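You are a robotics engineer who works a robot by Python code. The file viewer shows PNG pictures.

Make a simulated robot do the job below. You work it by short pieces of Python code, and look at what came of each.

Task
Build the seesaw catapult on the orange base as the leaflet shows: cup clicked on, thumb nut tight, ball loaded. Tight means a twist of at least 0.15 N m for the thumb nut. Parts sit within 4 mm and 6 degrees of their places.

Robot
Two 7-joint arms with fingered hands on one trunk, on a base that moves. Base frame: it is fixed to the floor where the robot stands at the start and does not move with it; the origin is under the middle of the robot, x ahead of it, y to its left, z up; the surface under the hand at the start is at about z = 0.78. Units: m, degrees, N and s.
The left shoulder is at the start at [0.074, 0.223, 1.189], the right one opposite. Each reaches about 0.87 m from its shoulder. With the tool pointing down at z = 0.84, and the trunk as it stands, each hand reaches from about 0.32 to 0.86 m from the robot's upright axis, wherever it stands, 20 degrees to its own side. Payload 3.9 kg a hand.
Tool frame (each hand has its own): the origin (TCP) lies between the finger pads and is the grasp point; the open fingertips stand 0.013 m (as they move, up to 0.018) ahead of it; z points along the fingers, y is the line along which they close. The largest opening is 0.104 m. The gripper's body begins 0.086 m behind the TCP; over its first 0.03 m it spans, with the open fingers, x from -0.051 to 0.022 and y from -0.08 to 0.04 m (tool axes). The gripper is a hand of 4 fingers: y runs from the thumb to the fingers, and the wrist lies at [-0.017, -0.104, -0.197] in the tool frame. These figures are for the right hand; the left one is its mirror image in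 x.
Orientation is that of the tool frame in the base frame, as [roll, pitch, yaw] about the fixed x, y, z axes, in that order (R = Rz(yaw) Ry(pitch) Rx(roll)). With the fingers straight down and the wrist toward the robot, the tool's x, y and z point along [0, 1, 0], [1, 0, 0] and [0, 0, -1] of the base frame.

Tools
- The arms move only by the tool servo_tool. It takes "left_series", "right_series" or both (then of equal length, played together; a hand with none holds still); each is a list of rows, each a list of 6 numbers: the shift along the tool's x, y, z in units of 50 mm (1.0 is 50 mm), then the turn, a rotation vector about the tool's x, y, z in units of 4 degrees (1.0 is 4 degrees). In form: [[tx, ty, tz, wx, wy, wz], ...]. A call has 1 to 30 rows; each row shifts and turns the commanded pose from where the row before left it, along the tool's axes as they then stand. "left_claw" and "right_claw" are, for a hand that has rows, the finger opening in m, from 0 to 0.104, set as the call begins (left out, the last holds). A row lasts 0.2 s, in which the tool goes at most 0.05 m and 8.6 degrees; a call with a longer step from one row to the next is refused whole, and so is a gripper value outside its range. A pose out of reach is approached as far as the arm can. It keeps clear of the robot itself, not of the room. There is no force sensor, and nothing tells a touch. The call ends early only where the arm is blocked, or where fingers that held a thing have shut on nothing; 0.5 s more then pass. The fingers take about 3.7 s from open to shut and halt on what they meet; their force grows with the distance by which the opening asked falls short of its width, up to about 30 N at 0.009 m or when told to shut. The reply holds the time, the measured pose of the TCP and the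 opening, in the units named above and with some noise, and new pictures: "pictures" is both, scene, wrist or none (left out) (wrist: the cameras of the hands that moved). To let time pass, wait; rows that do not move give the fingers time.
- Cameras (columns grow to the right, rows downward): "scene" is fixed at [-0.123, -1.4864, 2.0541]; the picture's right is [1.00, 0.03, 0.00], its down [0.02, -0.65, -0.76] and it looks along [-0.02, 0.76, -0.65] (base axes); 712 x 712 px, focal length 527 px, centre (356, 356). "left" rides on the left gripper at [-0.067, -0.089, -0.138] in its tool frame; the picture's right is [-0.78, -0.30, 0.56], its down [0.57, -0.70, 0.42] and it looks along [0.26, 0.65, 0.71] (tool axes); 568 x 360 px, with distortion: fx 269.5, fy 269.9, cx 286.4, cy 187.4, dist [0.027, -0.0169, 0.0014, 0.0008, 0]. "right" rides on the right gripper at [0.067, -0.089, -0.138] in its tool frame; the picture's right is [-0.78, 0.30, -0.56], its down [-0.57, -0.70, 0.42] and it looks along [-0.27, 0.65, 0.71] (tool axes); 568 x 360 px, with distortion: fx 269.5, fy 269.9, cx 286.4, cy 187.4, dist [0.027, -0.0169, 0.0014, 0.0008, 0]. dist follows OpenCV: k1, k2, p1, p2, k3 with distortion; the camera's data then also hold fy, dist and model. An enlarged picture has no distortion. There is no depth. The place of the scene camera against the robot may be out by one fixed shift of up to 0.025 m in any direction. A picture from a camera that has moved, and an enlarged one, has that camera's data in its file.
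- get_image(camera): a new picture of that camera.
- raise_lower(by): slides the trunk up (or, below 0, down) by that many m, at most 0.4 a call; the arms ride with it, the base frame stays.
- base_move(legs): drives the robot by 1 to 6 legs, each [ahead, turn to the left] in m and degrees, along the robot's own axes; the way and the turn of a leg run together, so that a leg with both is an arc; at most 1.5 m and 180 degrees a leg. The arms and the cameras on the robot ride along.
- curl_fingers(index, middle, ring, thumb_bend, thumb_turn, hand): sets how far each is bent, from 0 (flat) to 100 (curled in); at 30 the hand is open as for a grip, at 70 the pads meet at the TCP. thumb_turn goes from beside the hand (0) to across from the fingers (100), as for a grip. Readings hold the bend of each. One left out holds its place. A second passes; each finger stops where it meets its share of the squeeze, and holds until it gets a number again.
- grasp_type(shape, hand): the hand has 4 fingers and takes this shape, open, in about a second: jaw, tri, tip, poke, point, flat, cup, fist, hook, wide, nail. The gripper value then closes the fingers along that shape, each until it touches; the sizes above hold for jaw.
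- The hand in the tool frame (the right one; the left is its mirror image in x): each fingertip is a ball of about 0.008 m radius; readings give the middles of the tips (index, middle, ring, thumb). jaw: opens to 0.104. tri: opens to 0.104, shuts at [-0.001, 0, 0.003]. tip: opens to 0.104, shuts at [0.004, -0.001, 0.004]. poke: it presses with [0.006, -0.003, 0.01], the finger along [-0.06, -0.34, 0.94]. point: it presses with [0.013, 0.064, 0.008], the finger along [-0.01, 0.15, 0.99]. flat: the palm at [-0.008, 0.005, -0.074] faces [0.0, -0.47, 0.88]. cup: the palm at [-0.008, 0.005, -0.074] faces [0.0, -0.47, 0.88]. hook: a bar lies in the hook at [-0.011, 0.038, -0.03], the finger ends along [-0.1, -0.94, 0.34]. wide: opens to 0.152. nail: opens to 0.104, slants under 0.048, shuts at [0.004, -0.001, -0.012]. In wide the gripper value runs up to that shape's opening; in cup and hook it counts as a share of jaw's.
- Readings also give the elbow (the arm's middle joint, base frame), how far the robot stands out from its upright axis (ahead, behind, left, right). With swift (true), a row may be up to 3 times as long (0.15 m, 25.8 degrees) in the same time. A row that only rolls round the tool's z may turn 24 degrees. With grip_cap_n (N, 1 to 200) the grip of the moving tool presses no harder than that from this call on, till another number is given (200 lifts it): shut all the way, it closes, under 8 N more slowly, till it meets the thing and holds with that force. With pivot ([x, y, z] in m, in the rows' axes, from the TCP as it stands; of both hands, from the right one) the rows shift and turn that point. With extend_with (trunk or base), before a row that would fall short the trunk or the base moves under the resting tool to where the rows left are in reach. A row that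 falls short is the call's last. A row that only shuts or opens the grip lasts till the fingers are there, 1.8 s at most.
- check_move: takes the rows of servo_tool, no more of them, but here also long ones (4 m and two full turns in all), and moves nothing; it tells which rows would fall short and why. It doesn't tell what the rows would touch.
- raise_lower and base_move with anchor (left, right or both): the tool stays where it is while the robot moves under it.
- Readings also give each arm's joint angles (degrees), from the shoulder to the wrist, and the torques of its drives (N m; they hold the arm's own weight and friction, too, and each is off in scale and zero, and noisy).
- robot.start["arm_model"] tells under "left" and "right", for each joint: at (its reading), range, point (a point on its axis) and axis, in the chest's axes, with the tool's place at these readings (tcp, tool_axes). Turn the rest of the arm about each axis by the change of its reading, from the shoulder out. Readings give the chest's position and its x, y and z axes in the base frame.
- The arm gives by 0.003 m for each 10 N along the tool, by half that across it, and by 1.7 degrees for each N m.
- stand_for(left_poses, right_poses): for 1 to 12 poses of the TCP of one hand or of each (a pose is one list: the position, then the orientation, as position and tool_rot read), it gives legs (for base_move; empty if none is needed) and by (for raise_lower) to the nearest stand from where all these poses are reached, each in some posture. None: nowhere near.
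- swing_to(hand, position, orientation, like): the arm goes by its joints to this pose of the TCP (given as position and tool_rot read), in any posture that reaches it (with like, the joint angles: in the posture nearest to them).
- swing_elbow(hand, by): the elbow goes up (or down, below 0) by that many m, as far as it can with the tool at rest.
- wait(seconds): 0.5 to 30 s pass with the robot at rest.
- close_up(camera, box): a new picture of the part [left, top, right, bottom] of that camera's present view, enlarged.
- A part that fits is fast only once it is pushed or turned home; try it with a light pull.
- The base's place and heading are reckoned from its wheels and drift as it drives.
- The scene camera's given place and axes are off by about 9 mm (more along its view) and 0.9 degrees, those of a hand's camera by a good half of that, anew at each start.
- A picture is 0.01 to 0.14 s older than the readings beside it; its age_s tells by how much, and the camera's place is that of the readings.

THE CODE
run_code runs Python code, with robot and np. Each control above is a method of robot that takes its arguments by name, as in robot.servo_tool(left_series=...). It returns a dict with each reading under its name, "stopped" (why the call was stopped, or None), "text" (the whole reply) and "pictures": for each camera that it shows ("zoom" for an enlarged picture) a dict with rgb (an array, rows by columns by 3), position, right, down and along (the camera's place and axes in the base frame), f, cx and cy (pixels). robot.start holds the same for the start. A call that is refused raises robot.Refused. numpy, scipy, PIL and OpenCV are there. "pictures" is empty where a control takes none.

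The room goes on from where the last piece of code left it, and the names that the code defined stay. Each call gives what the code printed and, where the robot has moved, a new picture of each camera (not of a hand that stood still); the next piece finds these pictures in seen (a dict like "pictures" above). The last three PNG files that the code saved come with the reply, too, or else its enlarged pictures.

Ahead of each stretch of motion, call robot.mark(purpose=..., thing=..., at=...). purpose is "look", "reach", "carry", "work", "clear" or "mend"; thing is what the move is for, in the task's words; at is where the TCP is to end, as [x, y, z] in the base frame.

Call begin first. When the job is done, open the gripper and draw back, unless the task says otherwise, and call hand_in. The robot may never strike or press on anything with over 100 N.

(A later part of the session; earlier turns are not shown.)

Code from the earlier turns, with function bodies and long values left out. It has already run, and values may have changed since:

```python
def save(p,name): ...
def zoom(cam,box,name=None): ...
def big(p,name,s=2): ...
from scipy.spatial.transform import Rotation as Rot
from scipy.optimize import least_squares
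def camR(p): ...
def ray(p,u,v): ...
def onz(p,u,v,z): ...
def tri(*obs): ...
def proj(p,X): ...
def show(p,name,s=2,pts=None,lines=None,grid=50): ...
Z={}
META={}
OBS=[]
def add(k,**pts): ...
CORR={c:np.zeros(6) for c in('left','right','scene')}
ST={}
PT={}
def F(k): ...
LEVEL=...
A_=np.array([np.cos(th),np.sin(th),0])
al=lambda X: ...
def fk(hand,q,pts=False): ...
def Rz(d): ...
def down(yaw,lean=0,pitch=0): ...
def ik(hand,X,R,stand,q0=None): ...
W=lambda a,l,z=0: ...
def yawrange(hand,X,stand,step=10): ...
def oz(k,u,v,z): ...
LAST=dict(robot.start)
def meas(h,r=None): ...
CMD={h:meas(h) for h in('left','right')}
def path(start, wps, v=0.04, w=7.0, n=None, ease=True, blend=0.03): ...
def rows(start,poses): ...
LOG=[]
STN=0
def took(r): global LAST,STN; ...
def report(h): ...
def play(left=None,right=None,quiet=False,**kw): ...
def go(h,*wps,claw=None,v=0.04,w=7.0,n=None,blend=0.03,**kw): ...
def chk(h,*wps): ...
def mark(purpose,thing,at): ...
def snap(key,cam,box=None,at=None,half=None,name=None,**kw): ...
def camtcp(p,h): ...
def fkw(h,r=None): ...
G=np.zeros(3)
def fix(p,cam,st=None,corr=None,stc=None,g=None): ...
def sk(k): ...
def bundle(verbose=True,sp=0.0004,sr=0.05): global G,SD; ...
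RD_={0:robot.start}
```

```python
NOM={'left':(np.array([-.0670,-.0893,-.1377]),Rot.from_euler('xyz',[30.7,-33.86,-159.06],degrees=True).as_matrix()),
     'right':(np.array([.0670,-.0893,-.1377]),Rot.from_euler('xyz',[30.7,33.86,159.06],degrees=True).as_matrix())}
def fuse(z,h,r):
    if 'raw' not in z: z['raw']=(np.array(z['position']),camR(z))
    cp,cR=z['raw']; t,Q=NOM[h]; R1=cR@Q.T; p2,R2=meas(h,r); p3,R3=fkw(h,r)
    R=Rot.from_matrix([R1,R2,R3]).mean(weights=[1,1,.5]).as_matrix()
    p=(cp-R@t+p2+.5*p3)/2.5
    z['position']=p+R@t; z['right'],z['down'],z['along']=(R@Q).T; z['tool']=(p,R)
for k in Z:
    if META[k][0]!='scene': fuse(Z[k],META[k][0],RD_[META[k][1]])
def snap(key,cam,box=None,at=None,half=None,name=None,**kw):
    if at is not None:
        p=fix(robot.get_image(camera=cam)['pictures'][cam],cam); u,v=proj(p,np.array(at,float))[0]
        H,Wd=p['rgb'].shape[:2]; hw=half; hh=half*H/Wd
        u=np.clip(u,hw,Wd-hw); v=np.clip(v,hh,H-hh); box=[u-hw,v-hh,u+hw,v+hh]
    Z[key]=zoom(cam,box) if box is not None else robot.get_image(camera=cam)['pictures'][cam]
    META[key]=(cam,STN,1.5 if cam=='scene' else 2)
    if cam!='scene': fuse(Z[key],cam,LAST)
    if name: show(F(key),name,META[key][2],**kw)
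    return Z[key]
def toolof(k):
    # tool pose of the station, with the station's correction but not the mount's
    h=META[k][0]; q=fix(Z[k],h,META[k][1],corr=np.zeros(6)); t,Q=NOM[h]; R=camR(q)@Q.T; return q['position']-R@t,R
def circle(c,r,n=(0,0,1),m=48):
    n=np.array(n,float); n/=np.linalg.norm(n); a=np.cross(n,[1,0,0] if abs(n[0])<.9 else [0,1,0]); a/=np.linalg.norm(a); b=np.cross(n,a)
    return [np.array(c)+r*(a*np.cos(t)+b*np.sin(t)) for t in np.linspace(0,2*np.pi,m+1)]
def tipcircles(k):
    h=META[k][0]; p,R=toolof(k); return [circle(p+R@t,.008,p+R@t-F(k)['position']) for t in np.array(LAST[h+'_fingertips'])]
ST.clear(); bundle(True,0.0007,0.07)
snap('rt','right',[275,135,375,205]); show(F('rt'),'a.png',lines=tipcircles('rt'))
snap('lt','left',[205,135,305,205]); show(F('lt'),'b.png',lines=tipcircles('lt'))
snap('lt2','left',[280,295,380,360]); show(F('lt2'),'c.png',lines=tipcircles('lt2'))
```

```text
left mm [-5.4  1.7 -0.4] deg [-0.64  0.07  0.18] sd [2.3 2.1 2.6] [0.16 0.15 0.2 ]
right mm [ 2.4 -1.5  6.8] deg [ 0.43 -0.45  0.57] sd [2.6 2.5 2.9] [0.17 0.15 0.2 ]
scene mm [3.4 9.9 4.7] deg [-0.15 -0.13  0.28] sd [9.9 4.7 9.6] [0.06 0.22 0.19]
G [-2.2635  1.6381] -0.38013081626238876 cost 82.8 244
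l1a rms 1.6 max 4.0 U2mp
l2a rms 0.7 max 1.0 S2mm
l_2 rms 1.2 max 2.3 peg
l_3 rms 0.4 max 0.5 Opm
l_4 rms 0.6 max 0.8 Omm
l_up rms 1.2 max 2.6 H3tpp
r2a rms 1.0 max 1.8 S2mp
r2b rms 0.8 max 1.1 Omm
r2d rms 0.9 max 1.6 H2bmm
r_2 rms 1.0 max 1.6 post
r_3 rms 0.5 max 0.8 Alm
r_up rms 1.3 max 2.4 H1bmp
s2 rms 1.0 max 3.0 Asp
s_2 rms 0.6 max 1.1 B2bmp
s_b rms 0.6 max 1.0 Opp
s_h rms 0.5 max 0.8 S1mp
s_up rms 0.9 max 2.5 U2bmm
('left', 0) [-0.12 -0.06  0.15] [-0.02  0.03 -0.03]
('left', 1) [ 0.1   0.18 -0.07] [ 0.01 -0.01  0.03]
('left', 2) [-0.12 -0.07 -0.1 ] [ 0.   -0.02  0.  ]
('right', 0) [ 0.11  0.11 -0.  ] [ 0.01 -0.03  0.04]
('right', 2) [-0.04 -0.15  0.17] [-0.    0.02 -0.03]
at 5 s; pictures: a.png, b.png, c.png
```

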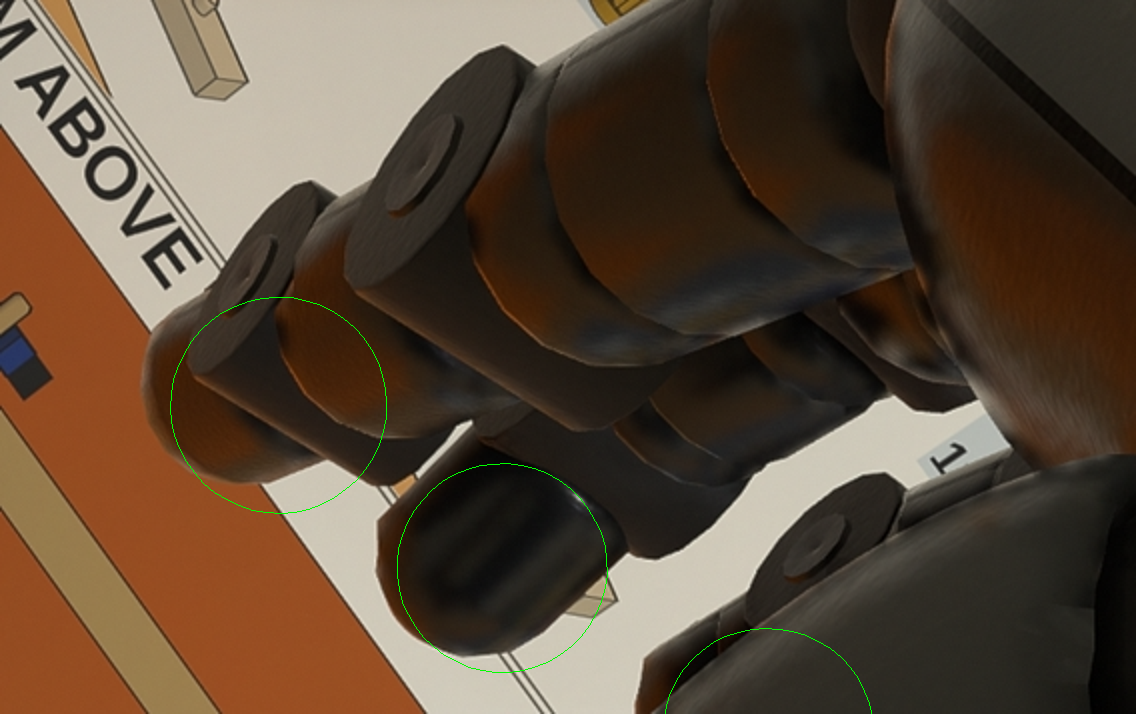

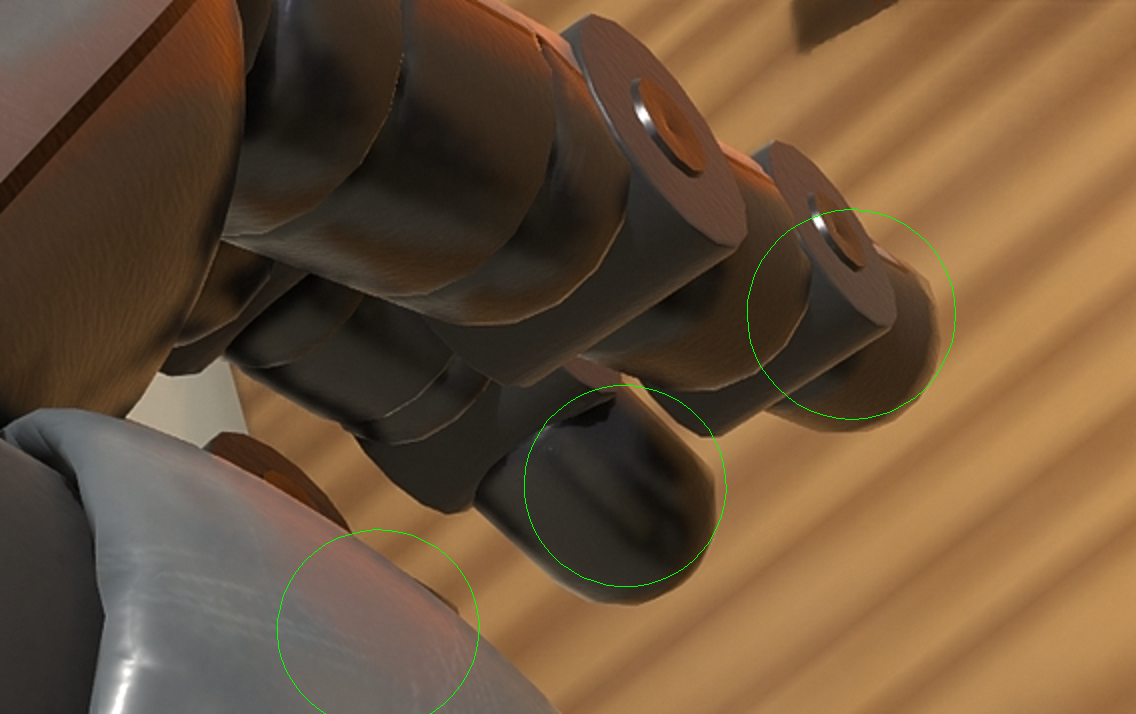

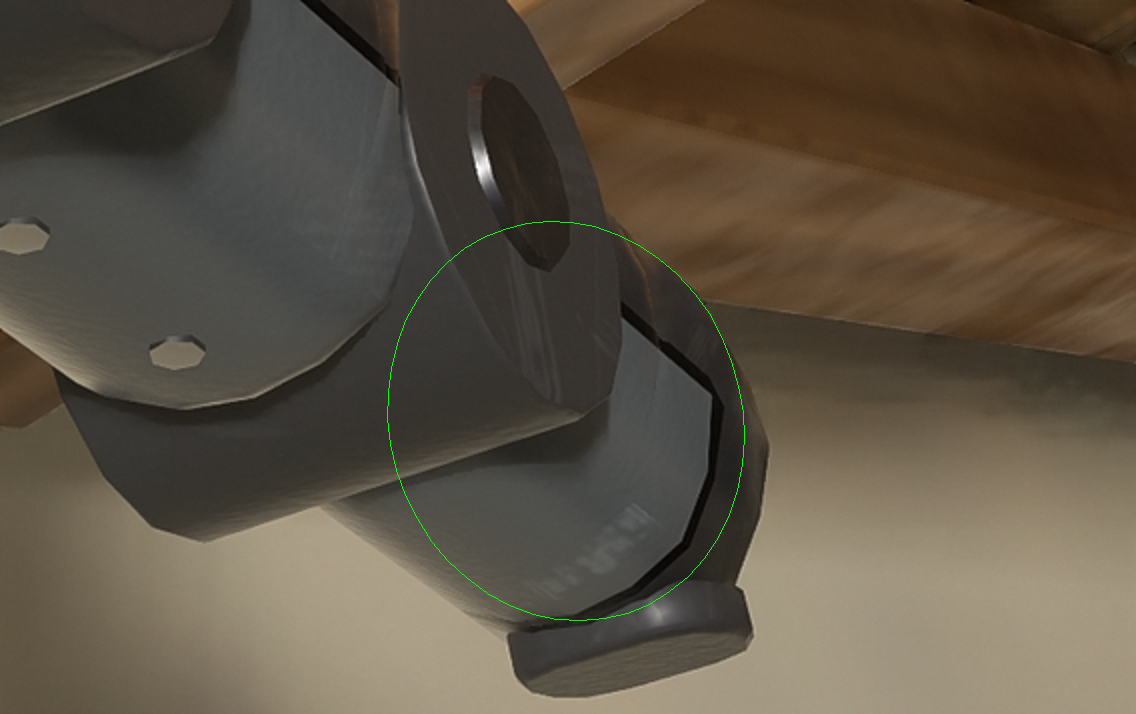

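```python
TIPS=[]  # (key, point in tool, u, v)
def addtip(k,i,u,v):
    s=META[k][2]; TIPS.append((k,np.array(RD_[META[k][1]][META[k][0]+'_fingertips'][i]),(u+.5)/s-.5,(v+.5)/s-.5))
def intool(k,corr=None):
    h=META[k][0]; t,Q=NOM[h]; z=dict(Z[k]); z['position']=t; z['right'],z['down'],z['along']=Q.T; return fix(z,h,None,corr=corr,stc=np.zeros(6))
addtip('rt',0,249,376);addtip('rt',1,481,552);addtip('lt',0,837,329);addtip('lt',1,615,504);addtip('lt2',3,575,458)
import inspect
def bundle(verbose=False,sp=0.0006,sr=0.06):
    global G,SD
    names=sorted({o[0] for o in OBS}); lev=[n for g in LEVEL for n in g]
    names=[n for n in names if len({sk(o[1]) for o in OBS if o[0]==n})>1 or n in lev]
    obs=[o for o in OBS if o[0] in names]
    for n in names:
        if n not in PT:
            oo=[(F(o[1]),o[2],o[3]) for o in obs if o[0]==n]
            PT[n]=tri(*oo)[0] if len({sk(o[1]) for o in obs if o[0]==n})>1 else onz(*oo[0],0.81)
    sts=sorted({META[o[1]][:2] for o in obs if META[o[1]][0]!='scene'}); cams=['left','right','scene']
    keys=sorted({o[1] for o in obs}); idx={k:[names.index(o[0]) for o in obs if o[1]==k] for k in keys}; uv={k:np.array([o[2:] for o in obs if o[1]==k]) for k in keys}
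    LI=[[names.index(n) for n in g if n in names] for g in LEVEL]
    def un(x):
        return {c:x[6*i:6*i+6] for i,c in enumerate(cams)},x[18:21],{s:x[21+6*i:27+6*i] for i,s in enumerate(sts)},x[21+6*len(sts):].reshape(-1,3)
    cache={}
    def res(x,det=False):
        C,g,S,X=un(x); r=[]; D={}
        for k in keys:
            cam,st,s=META[k]; stc=S.get((cam,st),np.zeros(6)); hk=(k,C[cam].tobytes(),stc.tobytes(),g.tobytes())
            if hk not in cache: cache[hk]=fix(Z[k],cam,st,corr=C[cam],stc=stc,g=g)
            e=(proj(cache[hk],X[idx[k]])-uv[k]); D[k]=e*s; r.append(e.ravel()/0.6)
        if det: return D
        for j,(k,t,u,v) in enumerate(TIPS):
            hk=(j,C[META[k][0]].tobytes())
            if hk not in cache:
                q=intool(k,C[META[k][0]]); cache[hk]=(proj(q,t)[0]-[u,v])/q['f']*np.linalg.norm(t-q['position'])/0.0006
            r.append(cache[hk])
        for c in cams:
            r.append(C[c][:3]/(0.02 if c=='scene' else 0.004)); r.append(C[c][3:]/np.radians(1 if c=='scene' else 0.5))
        r.append(g/[.005,.005,.02])
        for s in sts: r.append(S[s][:3]/sp); r.append(S[s][3:]/np.radians(sr))
        for li in LI:
            z=X[li,2]; r.append((z-z.mean())/0.0002)
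        return np.concatenate(r)
    x0=np.concatenate([CORR[c] for c in cams]+[G]+[ST.get(s,np.zeros(6)) for s in sts]+[PT[n] for n in names])
    sol=least_squares(res,x0,x_scale=0.001,loss='soft_l1',f_scale=2.5,max_nfev=8)
    C,G,S,X=un(sol.x); CORR.update(C); ST.update(S); PT.update(dict(zip(names,X)))
    D=res(sol.x,True); sd=np.sqrt(np.diag(np.linalg.pinv(sol.jac.T@sol.jac)))
    for i,c in enumerate(cams): print(c,'mm',np.round(C[c][:3]*1000,1),'deg',np.round(np.degrees(C[c][3:]),2),'sd',np.round(sd[6*i:6*i+3]*1000,1),np.round(np.degrees(sd[6*i+3:6*i+6]),2))
    print('G',G[:2]*1000,np.degrees(G[2]),'cost',round(sol.cost,1),len(sol.fun)-len(sol.x))
    for k in keys:
        e=np.linalg.norm(D[k],axis=1)
        if verbose or e.max()>3.5: print(k,'rms %.1f max %.1f'%(np.sqrt((e**2).mean()),e.max()),names[idx[k][e.argmax()]])
    for s in sts[-3:]: print(s,np.round(S[s][:3]*1000,2),np.round(np.degrees(S[s][3:]),2))
    return names
def took(r):
    global LAST,STN; LAST=r; STN+=1; RD_[STN]={k:v for k,v in r.items() if k!='pictures'}; LOG.append((STN,RD_[STN],dict(CMD)))
bundle()
cen=lambda p:np.mean([PT[p+s] for s in('mm','mp','pm','pp')],0)
for p in('U1','U2','S1','S2','O'): 
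    d=PT[p+'mp']+PT[p+'pp']-PT[p+'mm']-PT[p+'pm']; e=PT[p+'pm']+PT[p+'pp']-PT[p+'mm']-PT[p+'mp']
    print(p,cen(p),'yaw',np.degrees(np.arctan2(-d[0],d[1])).round(2),'len',np.linalg.norm(d)*500,'thick',np.linalg.norm(e)*500)
print(PT['U1bmm'],PT['U1bmp'],PT['U2bmm'],PT['U2bmp'],PT['H1bmm'],PT['dA'])
```

```text
left mm [-5.3  0.7  0.6] deg [-0.54  0.22  0.33] sd [0.5 0.5 0.9] [0.11 0.1  0.1 ]
right mm [ 4.  -0.3  7.7] deg [ 0.29 -0.41  0.7 ] sd [0.6 0.5 1.3] [0.11 0.11 0.11]
scene mm [-0.8 11.3  0.6] deg [-0.15 -0.03  0.43] sd [6.4 3.3 5.6] [0.06 0.14 0.11]
G [-1.7289  0.6529] -0.355419676954997 cost 85.2 254
l1a rms 1.6 max 3.9 U2mp
('left', 2) [-0.04 -0.05 -0.12] [ 0.   -0.01  0.01]
('right', 0) [-0.03  0.02 -0.03] [ 0.01 -0.02  0.03]
('right', 2) [-0.05  0.02  0.13] [-0.01  0.01 -0.02]
U1 [0.7673 0.3086 0.9023] yaw 22.08 len 31.31256458357389 thick 12.273940430286444
U2 [0.8023 0.2257 0.9023] yaw 21.95 len 31.401598176322757 thick 11.81368026771741
S1 [0.4348 0.553  0.8085] yaw 8.98 len 30.643943568146703 thick 12.666238047764958
S2 [0.4822 0.56   0.8084] yaw 8.65 len 30.665479392113006 thick 12.544020896838642
O [0.4673 0.4971 0.8084] yaw 8.47 len 359.3037633433173 thick 129.73296331545512
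[0.7717 0.2838 0.8024] [0.7525 0.3291 0.803 ] [0.8066 0.2007 0.803 ] [0.7879 0.2461 0.8025] [0.7649 0.2849 0.783 ] [0.7027 0.3086 0.7927]
at 5 s; pictures: none, as the robot has not moved
```

```python
def px(k,u,v):
    s=META[k][2]; return F(k),(u+.5)/s-.5,(v+.5)/s-.5
def onplane(k,u,v,p0,n):
    o,d=ray(*px(k,u,v)); return o+d*((p0-o)@n)/(d@n)
print('notch',onplane('r2d',808,308,PT['U2mp'],A_),onplane('r2d',842,350,PT['U2mp'],A_),'tenon',onplane('r2d',411,304,PT['U2bmp'],A_),onplane('r2d',503,430,PT['U2bmp'],A_))
CMD['right']=toolof('r2a'); CMD['left']=toolof('l2a')
u1=cen('U1'); g=np.r_[u1[:2],0.879]
mark('reach','first blue upright',g)
r=robot.grasp_type(shape='tri',hand='right'); took(r)
go('right',(g+[0,0,.062],down(22.7)),claw=0.04)
print(LAST['right_fingertips'])
snap('r4','right',at=u1-[0,0,.05],half=90,name='a.png',pts=list(PT.values()))
snap('s4','scene',at=u1+[0,0,.02],half=35); show(F('s4'),'b.png',1.5,lines=[circle(toolof('r4')[0]+toolof('r4')[1]@t,.008,F('s4')['position']-u1) for t in np.array(LAST['right_fingertips'])])
print(toolof('r4')[0]-CMD['right'][0])
```

```text
notch [0.7956 0.2275 0.8818] [0.7993 0.2191 0.8824] tenon [0.7918 0.2371 0.7989] [0.8042 0.2085 0.7989]
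[4] t=8.1 right p=[0.7672 0.3073 0.9429] err_mm=[-0.1 -1.3  1.9] err_deg=[-0.13  0.05 -0.3 ] open=0.0397 stop=None
    q=[29.5, 20.5, -3.3, 93.9, 2.4, -90.7, 34.1] tau=[16.19, 4.45, 2.39, 6.18, -0.89, 0.67, -0.02]
[[0.0093, 0.027, 0.004], [-0.0105, 0.0271, 0.0041], [-0.0307, -0.0074, -0.0542], [-0.0002, -0.0287, 0.0027]]
[ 0.0002 -0.0015  0.0017]
at 8 s; pictures: scene, right, a.png, b.png
```

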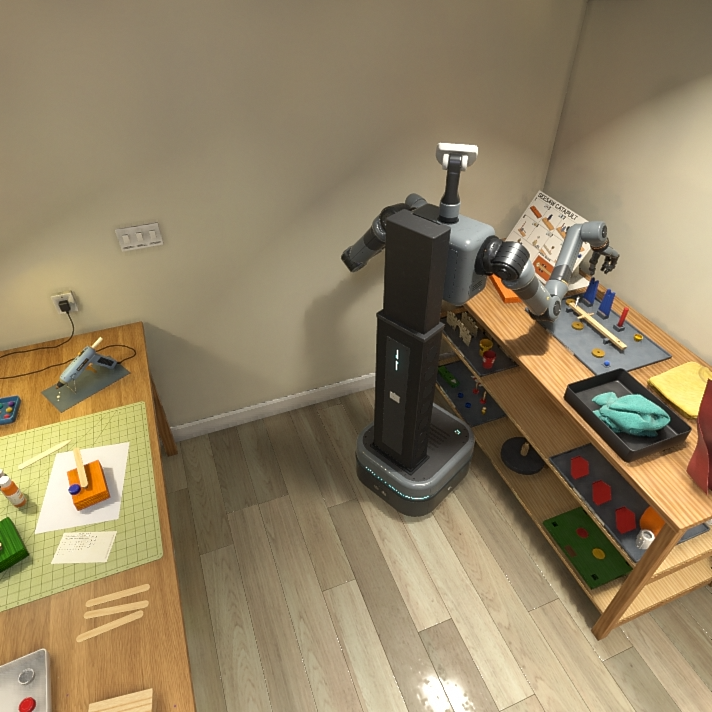

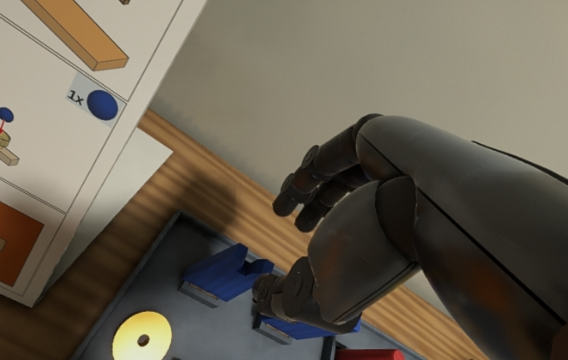

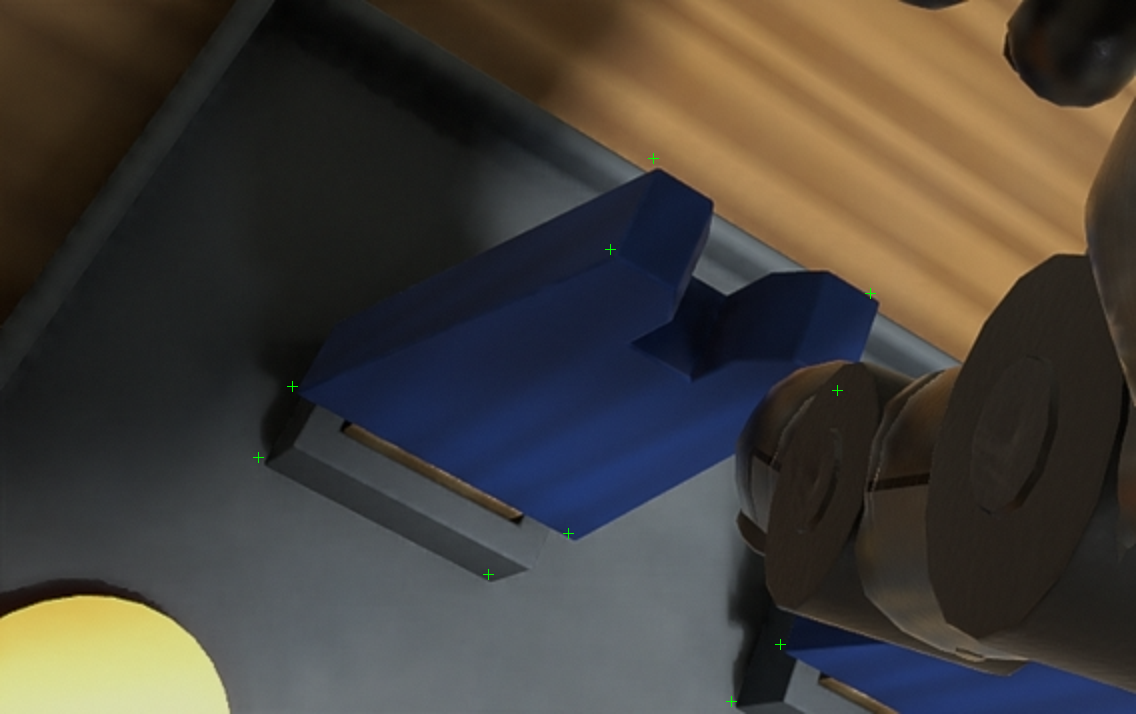

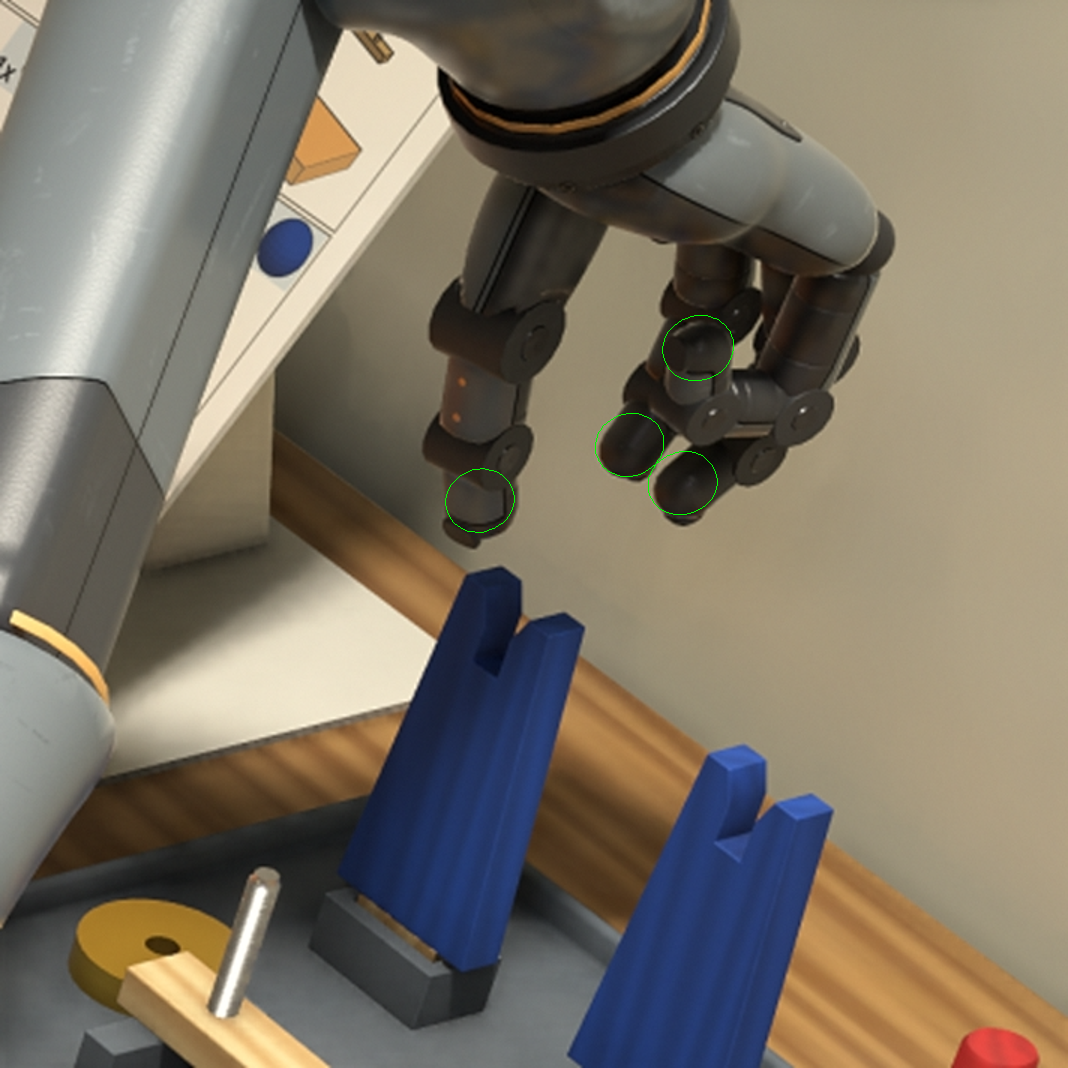

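```python
add('r4',U1pp=(658,168),U1mp=(614,257),U1pm=(879,302),U1bmp=(298,394),U1bmm=(576,540),H1bmp=(264,463),H1bmm=(494,581),U2bmp=(787,652),H2bmp=(736,707))
bundle()
def sync(k): CMD[META[k][0]]=toolof(k)
sync('r4'); print(CMD['right'])
for p in('U1','U2'): print(cen(p),PT[p+'bmm'],PT[p+'bmp'],np.degrees(np.arctan2(*( (PT[p+'bmp']-PT[p+'bmm'])[:2]*[-1,1]))))
u1=cen('U1'); g=np.r_[u1[:2],0.879]+down(22.7)@[0.0005,0.0005,0]
go('right',(g,down(22.7)),claw=0.028,v=0.02)
snap('r5','right',at=u1-[0,0,.05],half=90,name='a.png',pts=list(PT.values()))
print(toolof('r5')[0]-CMD['right'][0],LAST['right_fingertips'])
```

```text
left mm [-5.4  0.8  0.5] deg [-0.49  0.24  0.38] sd [0.5 0.5 0.9] [0.09 0.09 0.08]
right mm [ 3.9 -0.4  7.2] deg [ 0.24 -0.41  0.77] sd [0.5 0.5 1.1] [0.09 0.09 0.08]
scene mm [-3.7 10.9  2.3] deg [-0.14  0.04  0.47] sd [4.8 2.9 3.9] [0.06 0.11 0.08]
G [-2.308   0.3314] -0.3648360689443439 cost 89.2 272
l1a rms 1.6 max 3.9 U2mp
('right', 0) [-0.01  0.12 -0.05] [ 0.01 -0.01  0.02]
('right', 2) [0.02 0.16 0.04] [-0.02  0.03 -0.03]
('right', 4) [-0.23 -0.09  0.11] [ 0.   -0.04  0.02]
(array([0.7675, 0.3074, 0.9424]), array([[-0.3812,  0.9245, -0.0016],
       [ 0.9245,  0.3812, -0.0023],
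       [-0.0015, -0.0023, -1.    ]]))
[0.7665 0.3078 0.9028] [0.771  0.2829 0.803 ] [0.7516 0.3282 0.8036] 23.111703184884103
[0.8014 0.2249 0.9028] [0.8056 0.1999 0.8035] [0.7869 0.2452 0.8031] 22.38711349386968
[5] t=9.4 right p=[0.7663 0.3076 0.877 ] err_mm=[-0.5 -0.8 -2. ] err_deg=[-0.12  0.28  0.2 ] open=0.0293 stop=None
    q=[24.7, 18.9, -5.2, 90.0, 0.4, -81.8, 35.4] tau=[15.6, 4.2, 2.81, 7.17, -0.91, 0.72, 0.0]
[-0.0003  0.     -0.0021] [[0.0095, 0.0223, 0.0037], [-0.0107, 0.0223, 0.0033], [-0.0307, -0.0074, -0.0542], [0.0, -0.0222, 0.0023]]
at 9 s; pictures: scene, right, a.png
```

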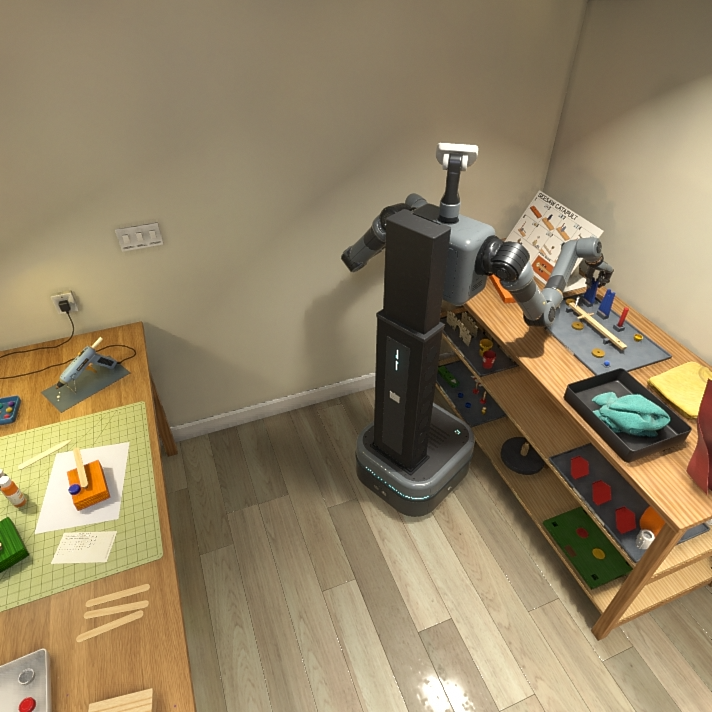

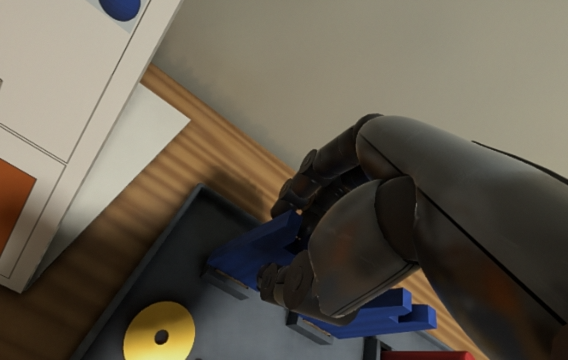

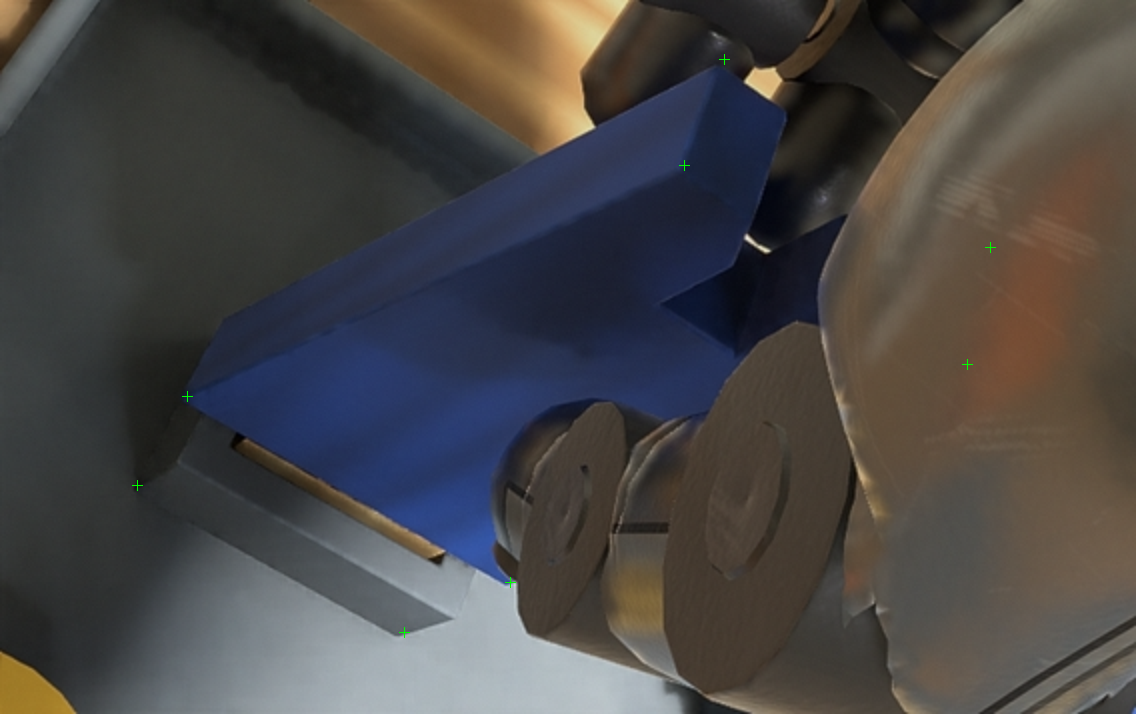

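```python
add('r5',U1pp=(718,66),U1mp=(679,171),U1bmp=(186,397),H1bmm=(400,636))
def grip(h,w,cap=None,n=1,**kw):
    if cap is not None: kw['grip_cap_n']=cap
    r=play(**{h:[CMD[h]]*n,h+'_claw':w},**kw); print('    tips',r[h+'_fingertips']); return r
grip('right',0.0,cap=22)
mark('carry','first blue upright',cen('S1')+[0,0,.075])
go('right',(CMD['right'][0]+[0,0,.045],down(22.7)),v=0.02)
print(LAST['right_fingertips'])
snap('r7','right',at=CMD['right'][0]-[0,0,.035],half=90,name='a.png')
snap('s7','scene',at=CMD['right'][0]-[0,0,.03],half=30,name='b.png')
```

```text
[6] t=11.3 right p=[0.7666 0.3079 0.8771] err_mm=[-0.2 -0.5 -1.9] err_deg=[-0.08  0.18  0.2 ] open=0.0083 stop=None
    q=[24.7, 18.9, -5.2, 90.0, 0.4, -81.8, 35.5] tau=[15.08, 4.36, 2.34, 7.13, -0.9, 0.69, 0.01]
    tips [[0.0077, 0.0102, 0.0023], [-0.011, 0.0094, 0.004], [-0.0296, -0.0071, -0.0588], [-0.0007, -0.0129, 0.0017]]
[7] t=12.5 right p=[0.7666 0.3088 0.9235] err_mm=[-0.2  0.4 -0.5] err_deg=[-0.09 -0.04  0.1 ] open=0.0077 stop=None
    q=[27.8, 20.6, -4.4, 93.4, 2.5, -88.1, 34.8] tau=[16.42, 4.32, 2.57, 6.44, -0.93, 0.71, -0.04]
[[0.0074, 0.0096, 0.0038], [-0.011, 0.0094, 0.004], [-0.0296, -0.0055, -0.064], [-0.0007, -0.0129, 0.0017]]
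at 13 s; pictures: scene, right, a.png, b.png
```

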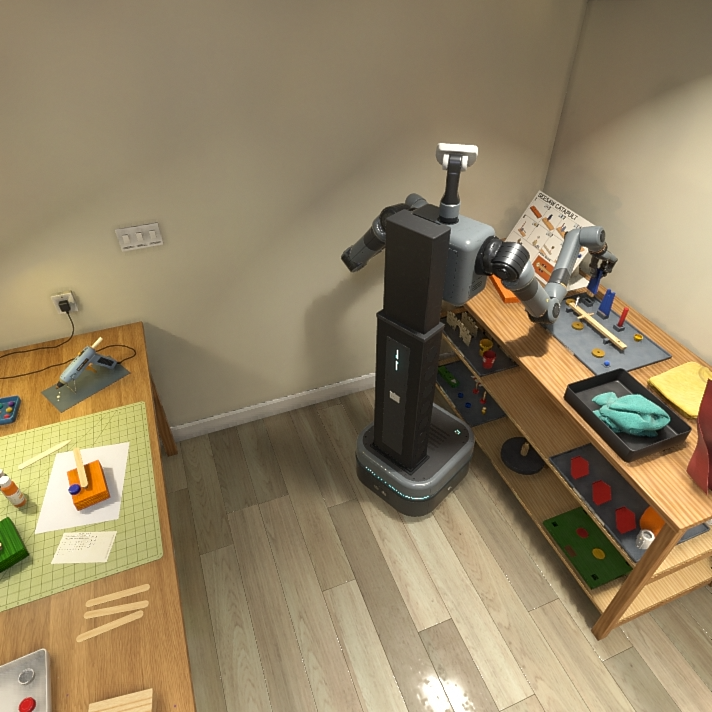

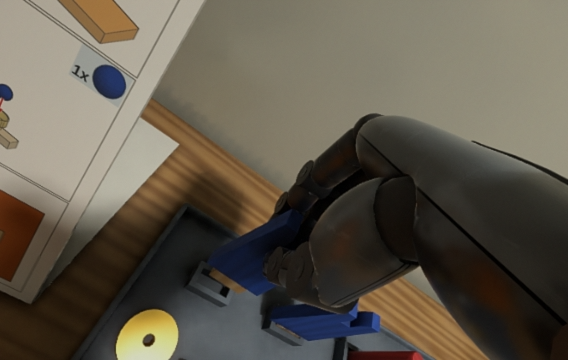

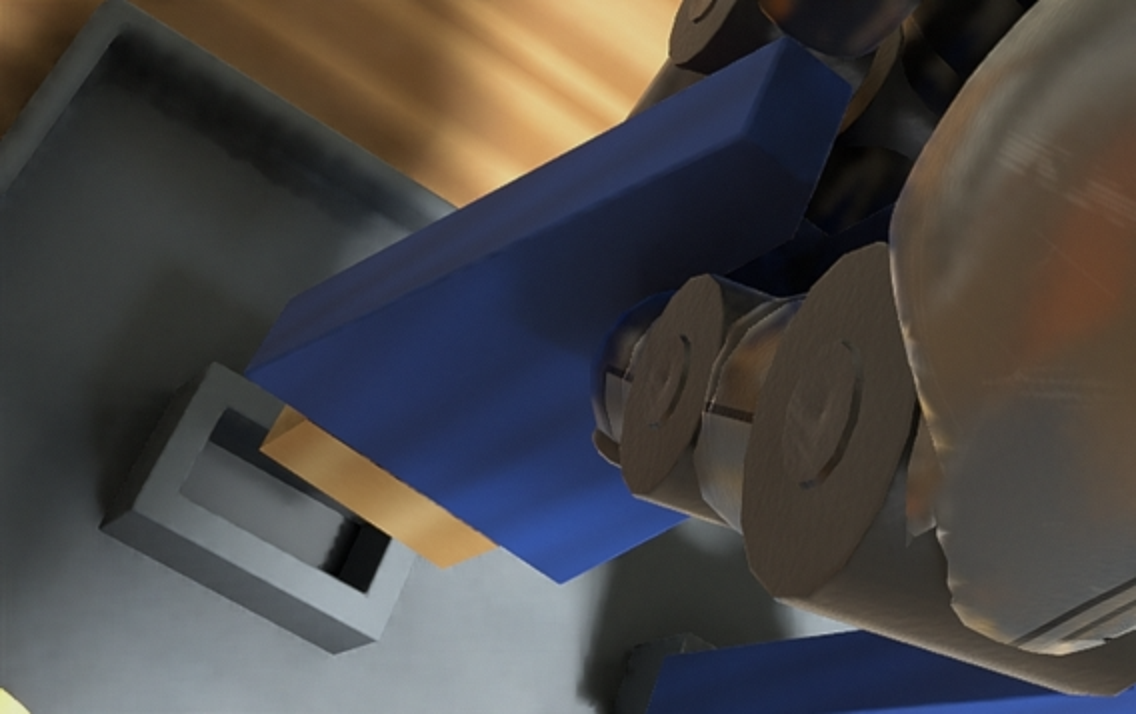

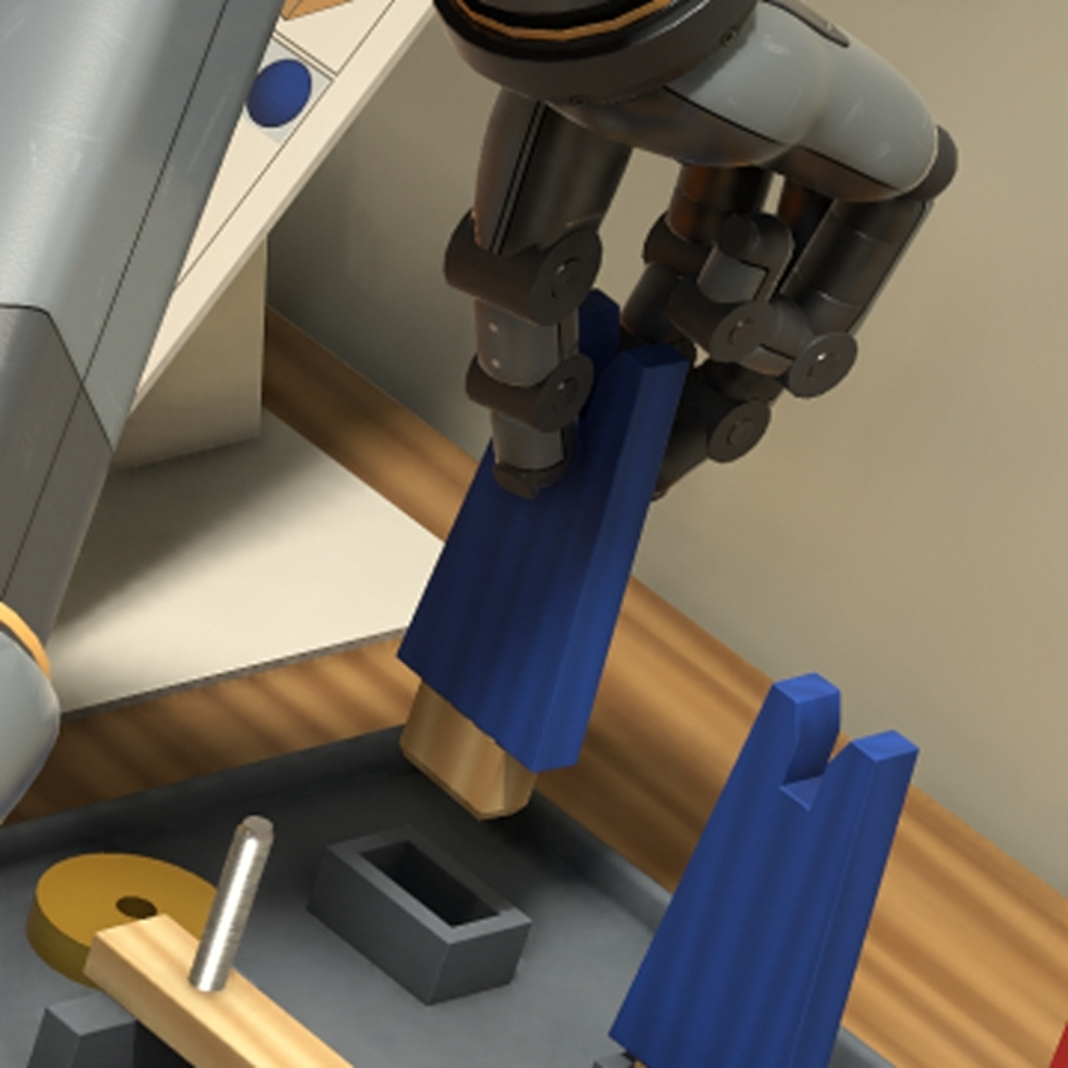

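```python
UM={}
for sx,a in((-1,'m'),(1,'p')):
    for sy,b in((-1,'m'),(1,'p')):
        UM['t'+a+b]=np.array([.006*sx,.0157*sy,.0995]); UM['b'+a+b]=np.array([.006*sx,.0246*sy,0]); UM['n'+a+b]=np.array([.006*sx,.015*sy,-.017])
def fitpose(model,obs,p0,R0,cams=None):
    def res(x):
        R=Rot.from_rotvec(x[3:]).as_matrix()@R0; r=[]
        for k,d in obs.items():
            q=(cams or {}).get(k) or F(k); s=META[k][2]
            r.append(((proj(q,np.array([x[:3]+R@model[n] for n in d]))+.5)*s-.5-np.array(list(d.values()))).ravel())
        return np.concatenate(r)
    s=least_squares(res,np.r_[p0,0,0,0],x_scale=.001); R=Rot.from_rotvec(s.x[3:]).as_matrix()@R0
    print('fit',s.x[:3],'rpy',Rot.from_matrix(R).as_euler('xyz',degrees=True).round(2),'res',np.round(s.fun,1)); return s.x[:3],R
def rel(tool,obj): return tool[1].T@(obj[0]-tool[0]),tool[1].T@obj[1]
def toolfor(inh,p,R):
    Rt=R@inh[1].T; return np.array(p)-Rt@inh[0],Rt
add('r7',H1bmp=(99,529),H1bmm=(335,656),U2bmp=(650,700)); OBS.pop()
o=fitpose(UM,{'r7':dict(tpp=(785,35),tmp=(745,137),bmp=(244,373),bpp=(291,298),bmm=(562,584),nmp=(260,449),nmm=(443,569)),'s7':dict(bmp=(397,656),bmm=(535,772),bpm=(577,764),tmm=(646,366),tpm=(686,360))},u1-[0,0,.05],Rz(23))
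inh=rel(toolof('r7'),o); print(inh)
sync('r7')
T=toolfor(inh,cen('S1')+[0,0,.030],Rz(8.6)); print(T)
wp=[(W(.77,.015,.985),down(22)),(W(.64,.22,.98),T[1]),(T[0]+[0,0,.03],T[1]),T]
chk('right',*wp)
```

```text
fit [0.7657 0.3072 0.8489] rpy [-0.12  0.85 19.32] res [ 2.2 -0.4 -3.4  0.4 -0.2  3.7  2.6 -0.8 -2.8 -0.   0.2 -0.3  0.8 -1.4 -0.4 -0.5 -2.1 -0.7  1.1 -1.6 -1.3  1.5  5.1 -1. ]
(array([-0.0009, -0.0016,  0.0748]), array([[-0.0618,  0.9981,  0.0005],
       [ 0.998 ,  0.0618,  0.015 ],
       [ 0.0149,  0.0014, -0.9999]]))
(array([0.4349, 0.5534, 0.9137]), array([[-0.2104,  0.9775,  0.0146],
       [ 0.9776,  0.2104,  0.0036],
       [ 0.0005,  0.015 , -0.9999]]))
every row is in reach
right fingertips at the last pose, as now bent (base frame): [[0.442, 0.563, 0.909], [0.445, 0.544, 0.909], [0.435, 0.522, 0.977], [0.421, 0.55, 0.91]]
at 13 s; pictures: scene
```

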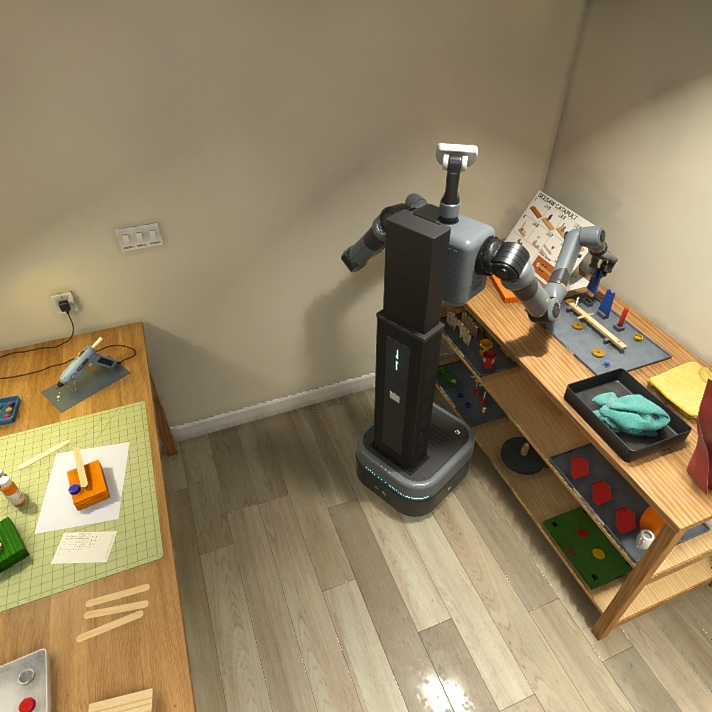

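```python
go('right',*wp)
print(LAST['right_fingertips'])
def umlines(p,R):
    f=lambda ns:[p+R@UM[n] for n in ns]
    return [f(['bmm','bmp','tmp','tmm','bmm']),f(['bmp','bpp','tpp','tmp']),f(['nmm','nmp','npp'])]
slot=lambda s:[PT[s+c] for c in('mm','mp','pp','pm','mm')]
def held(k,inh): 
    p,R=toolof(k); return p+R@inh[0],R@inh[1]
snap('r8','right',at=CMD['right'][0]-[0,0,.06],half=100); show(F('r8'),'a.png',pts=slot('S1')+slot('S2'))
snap('l8','left',at=cen('S1')+[0,0,.02],half=60); show(F('l8'),'b.png',pts=slot('S1')+slot('S2'))
```

```text
[8] t=15.8 right p=[0.4353 0.5535 0.9129] err_mm=[ 0.4  0.1 -0.8] err_deg=[ 0.18 -0.    0.05] open=0.0077 stop=None
    q=[58.7, -0.3, -55.5, 69.1, 11.0, -104.3, 96.8] tau=[16.32, -0.59, 5.33, 4.71, -1.28, 0.15, -0.03]
[[0.0074, 0.0096, 0.0038], [-0.011, 0.0094, 0.004], [-0.0296, -0.0055, -0.064], [-0.0007, -0.0129, 0.0017]]
at 16 s; pictures: scene, right, a.png, b.png
```

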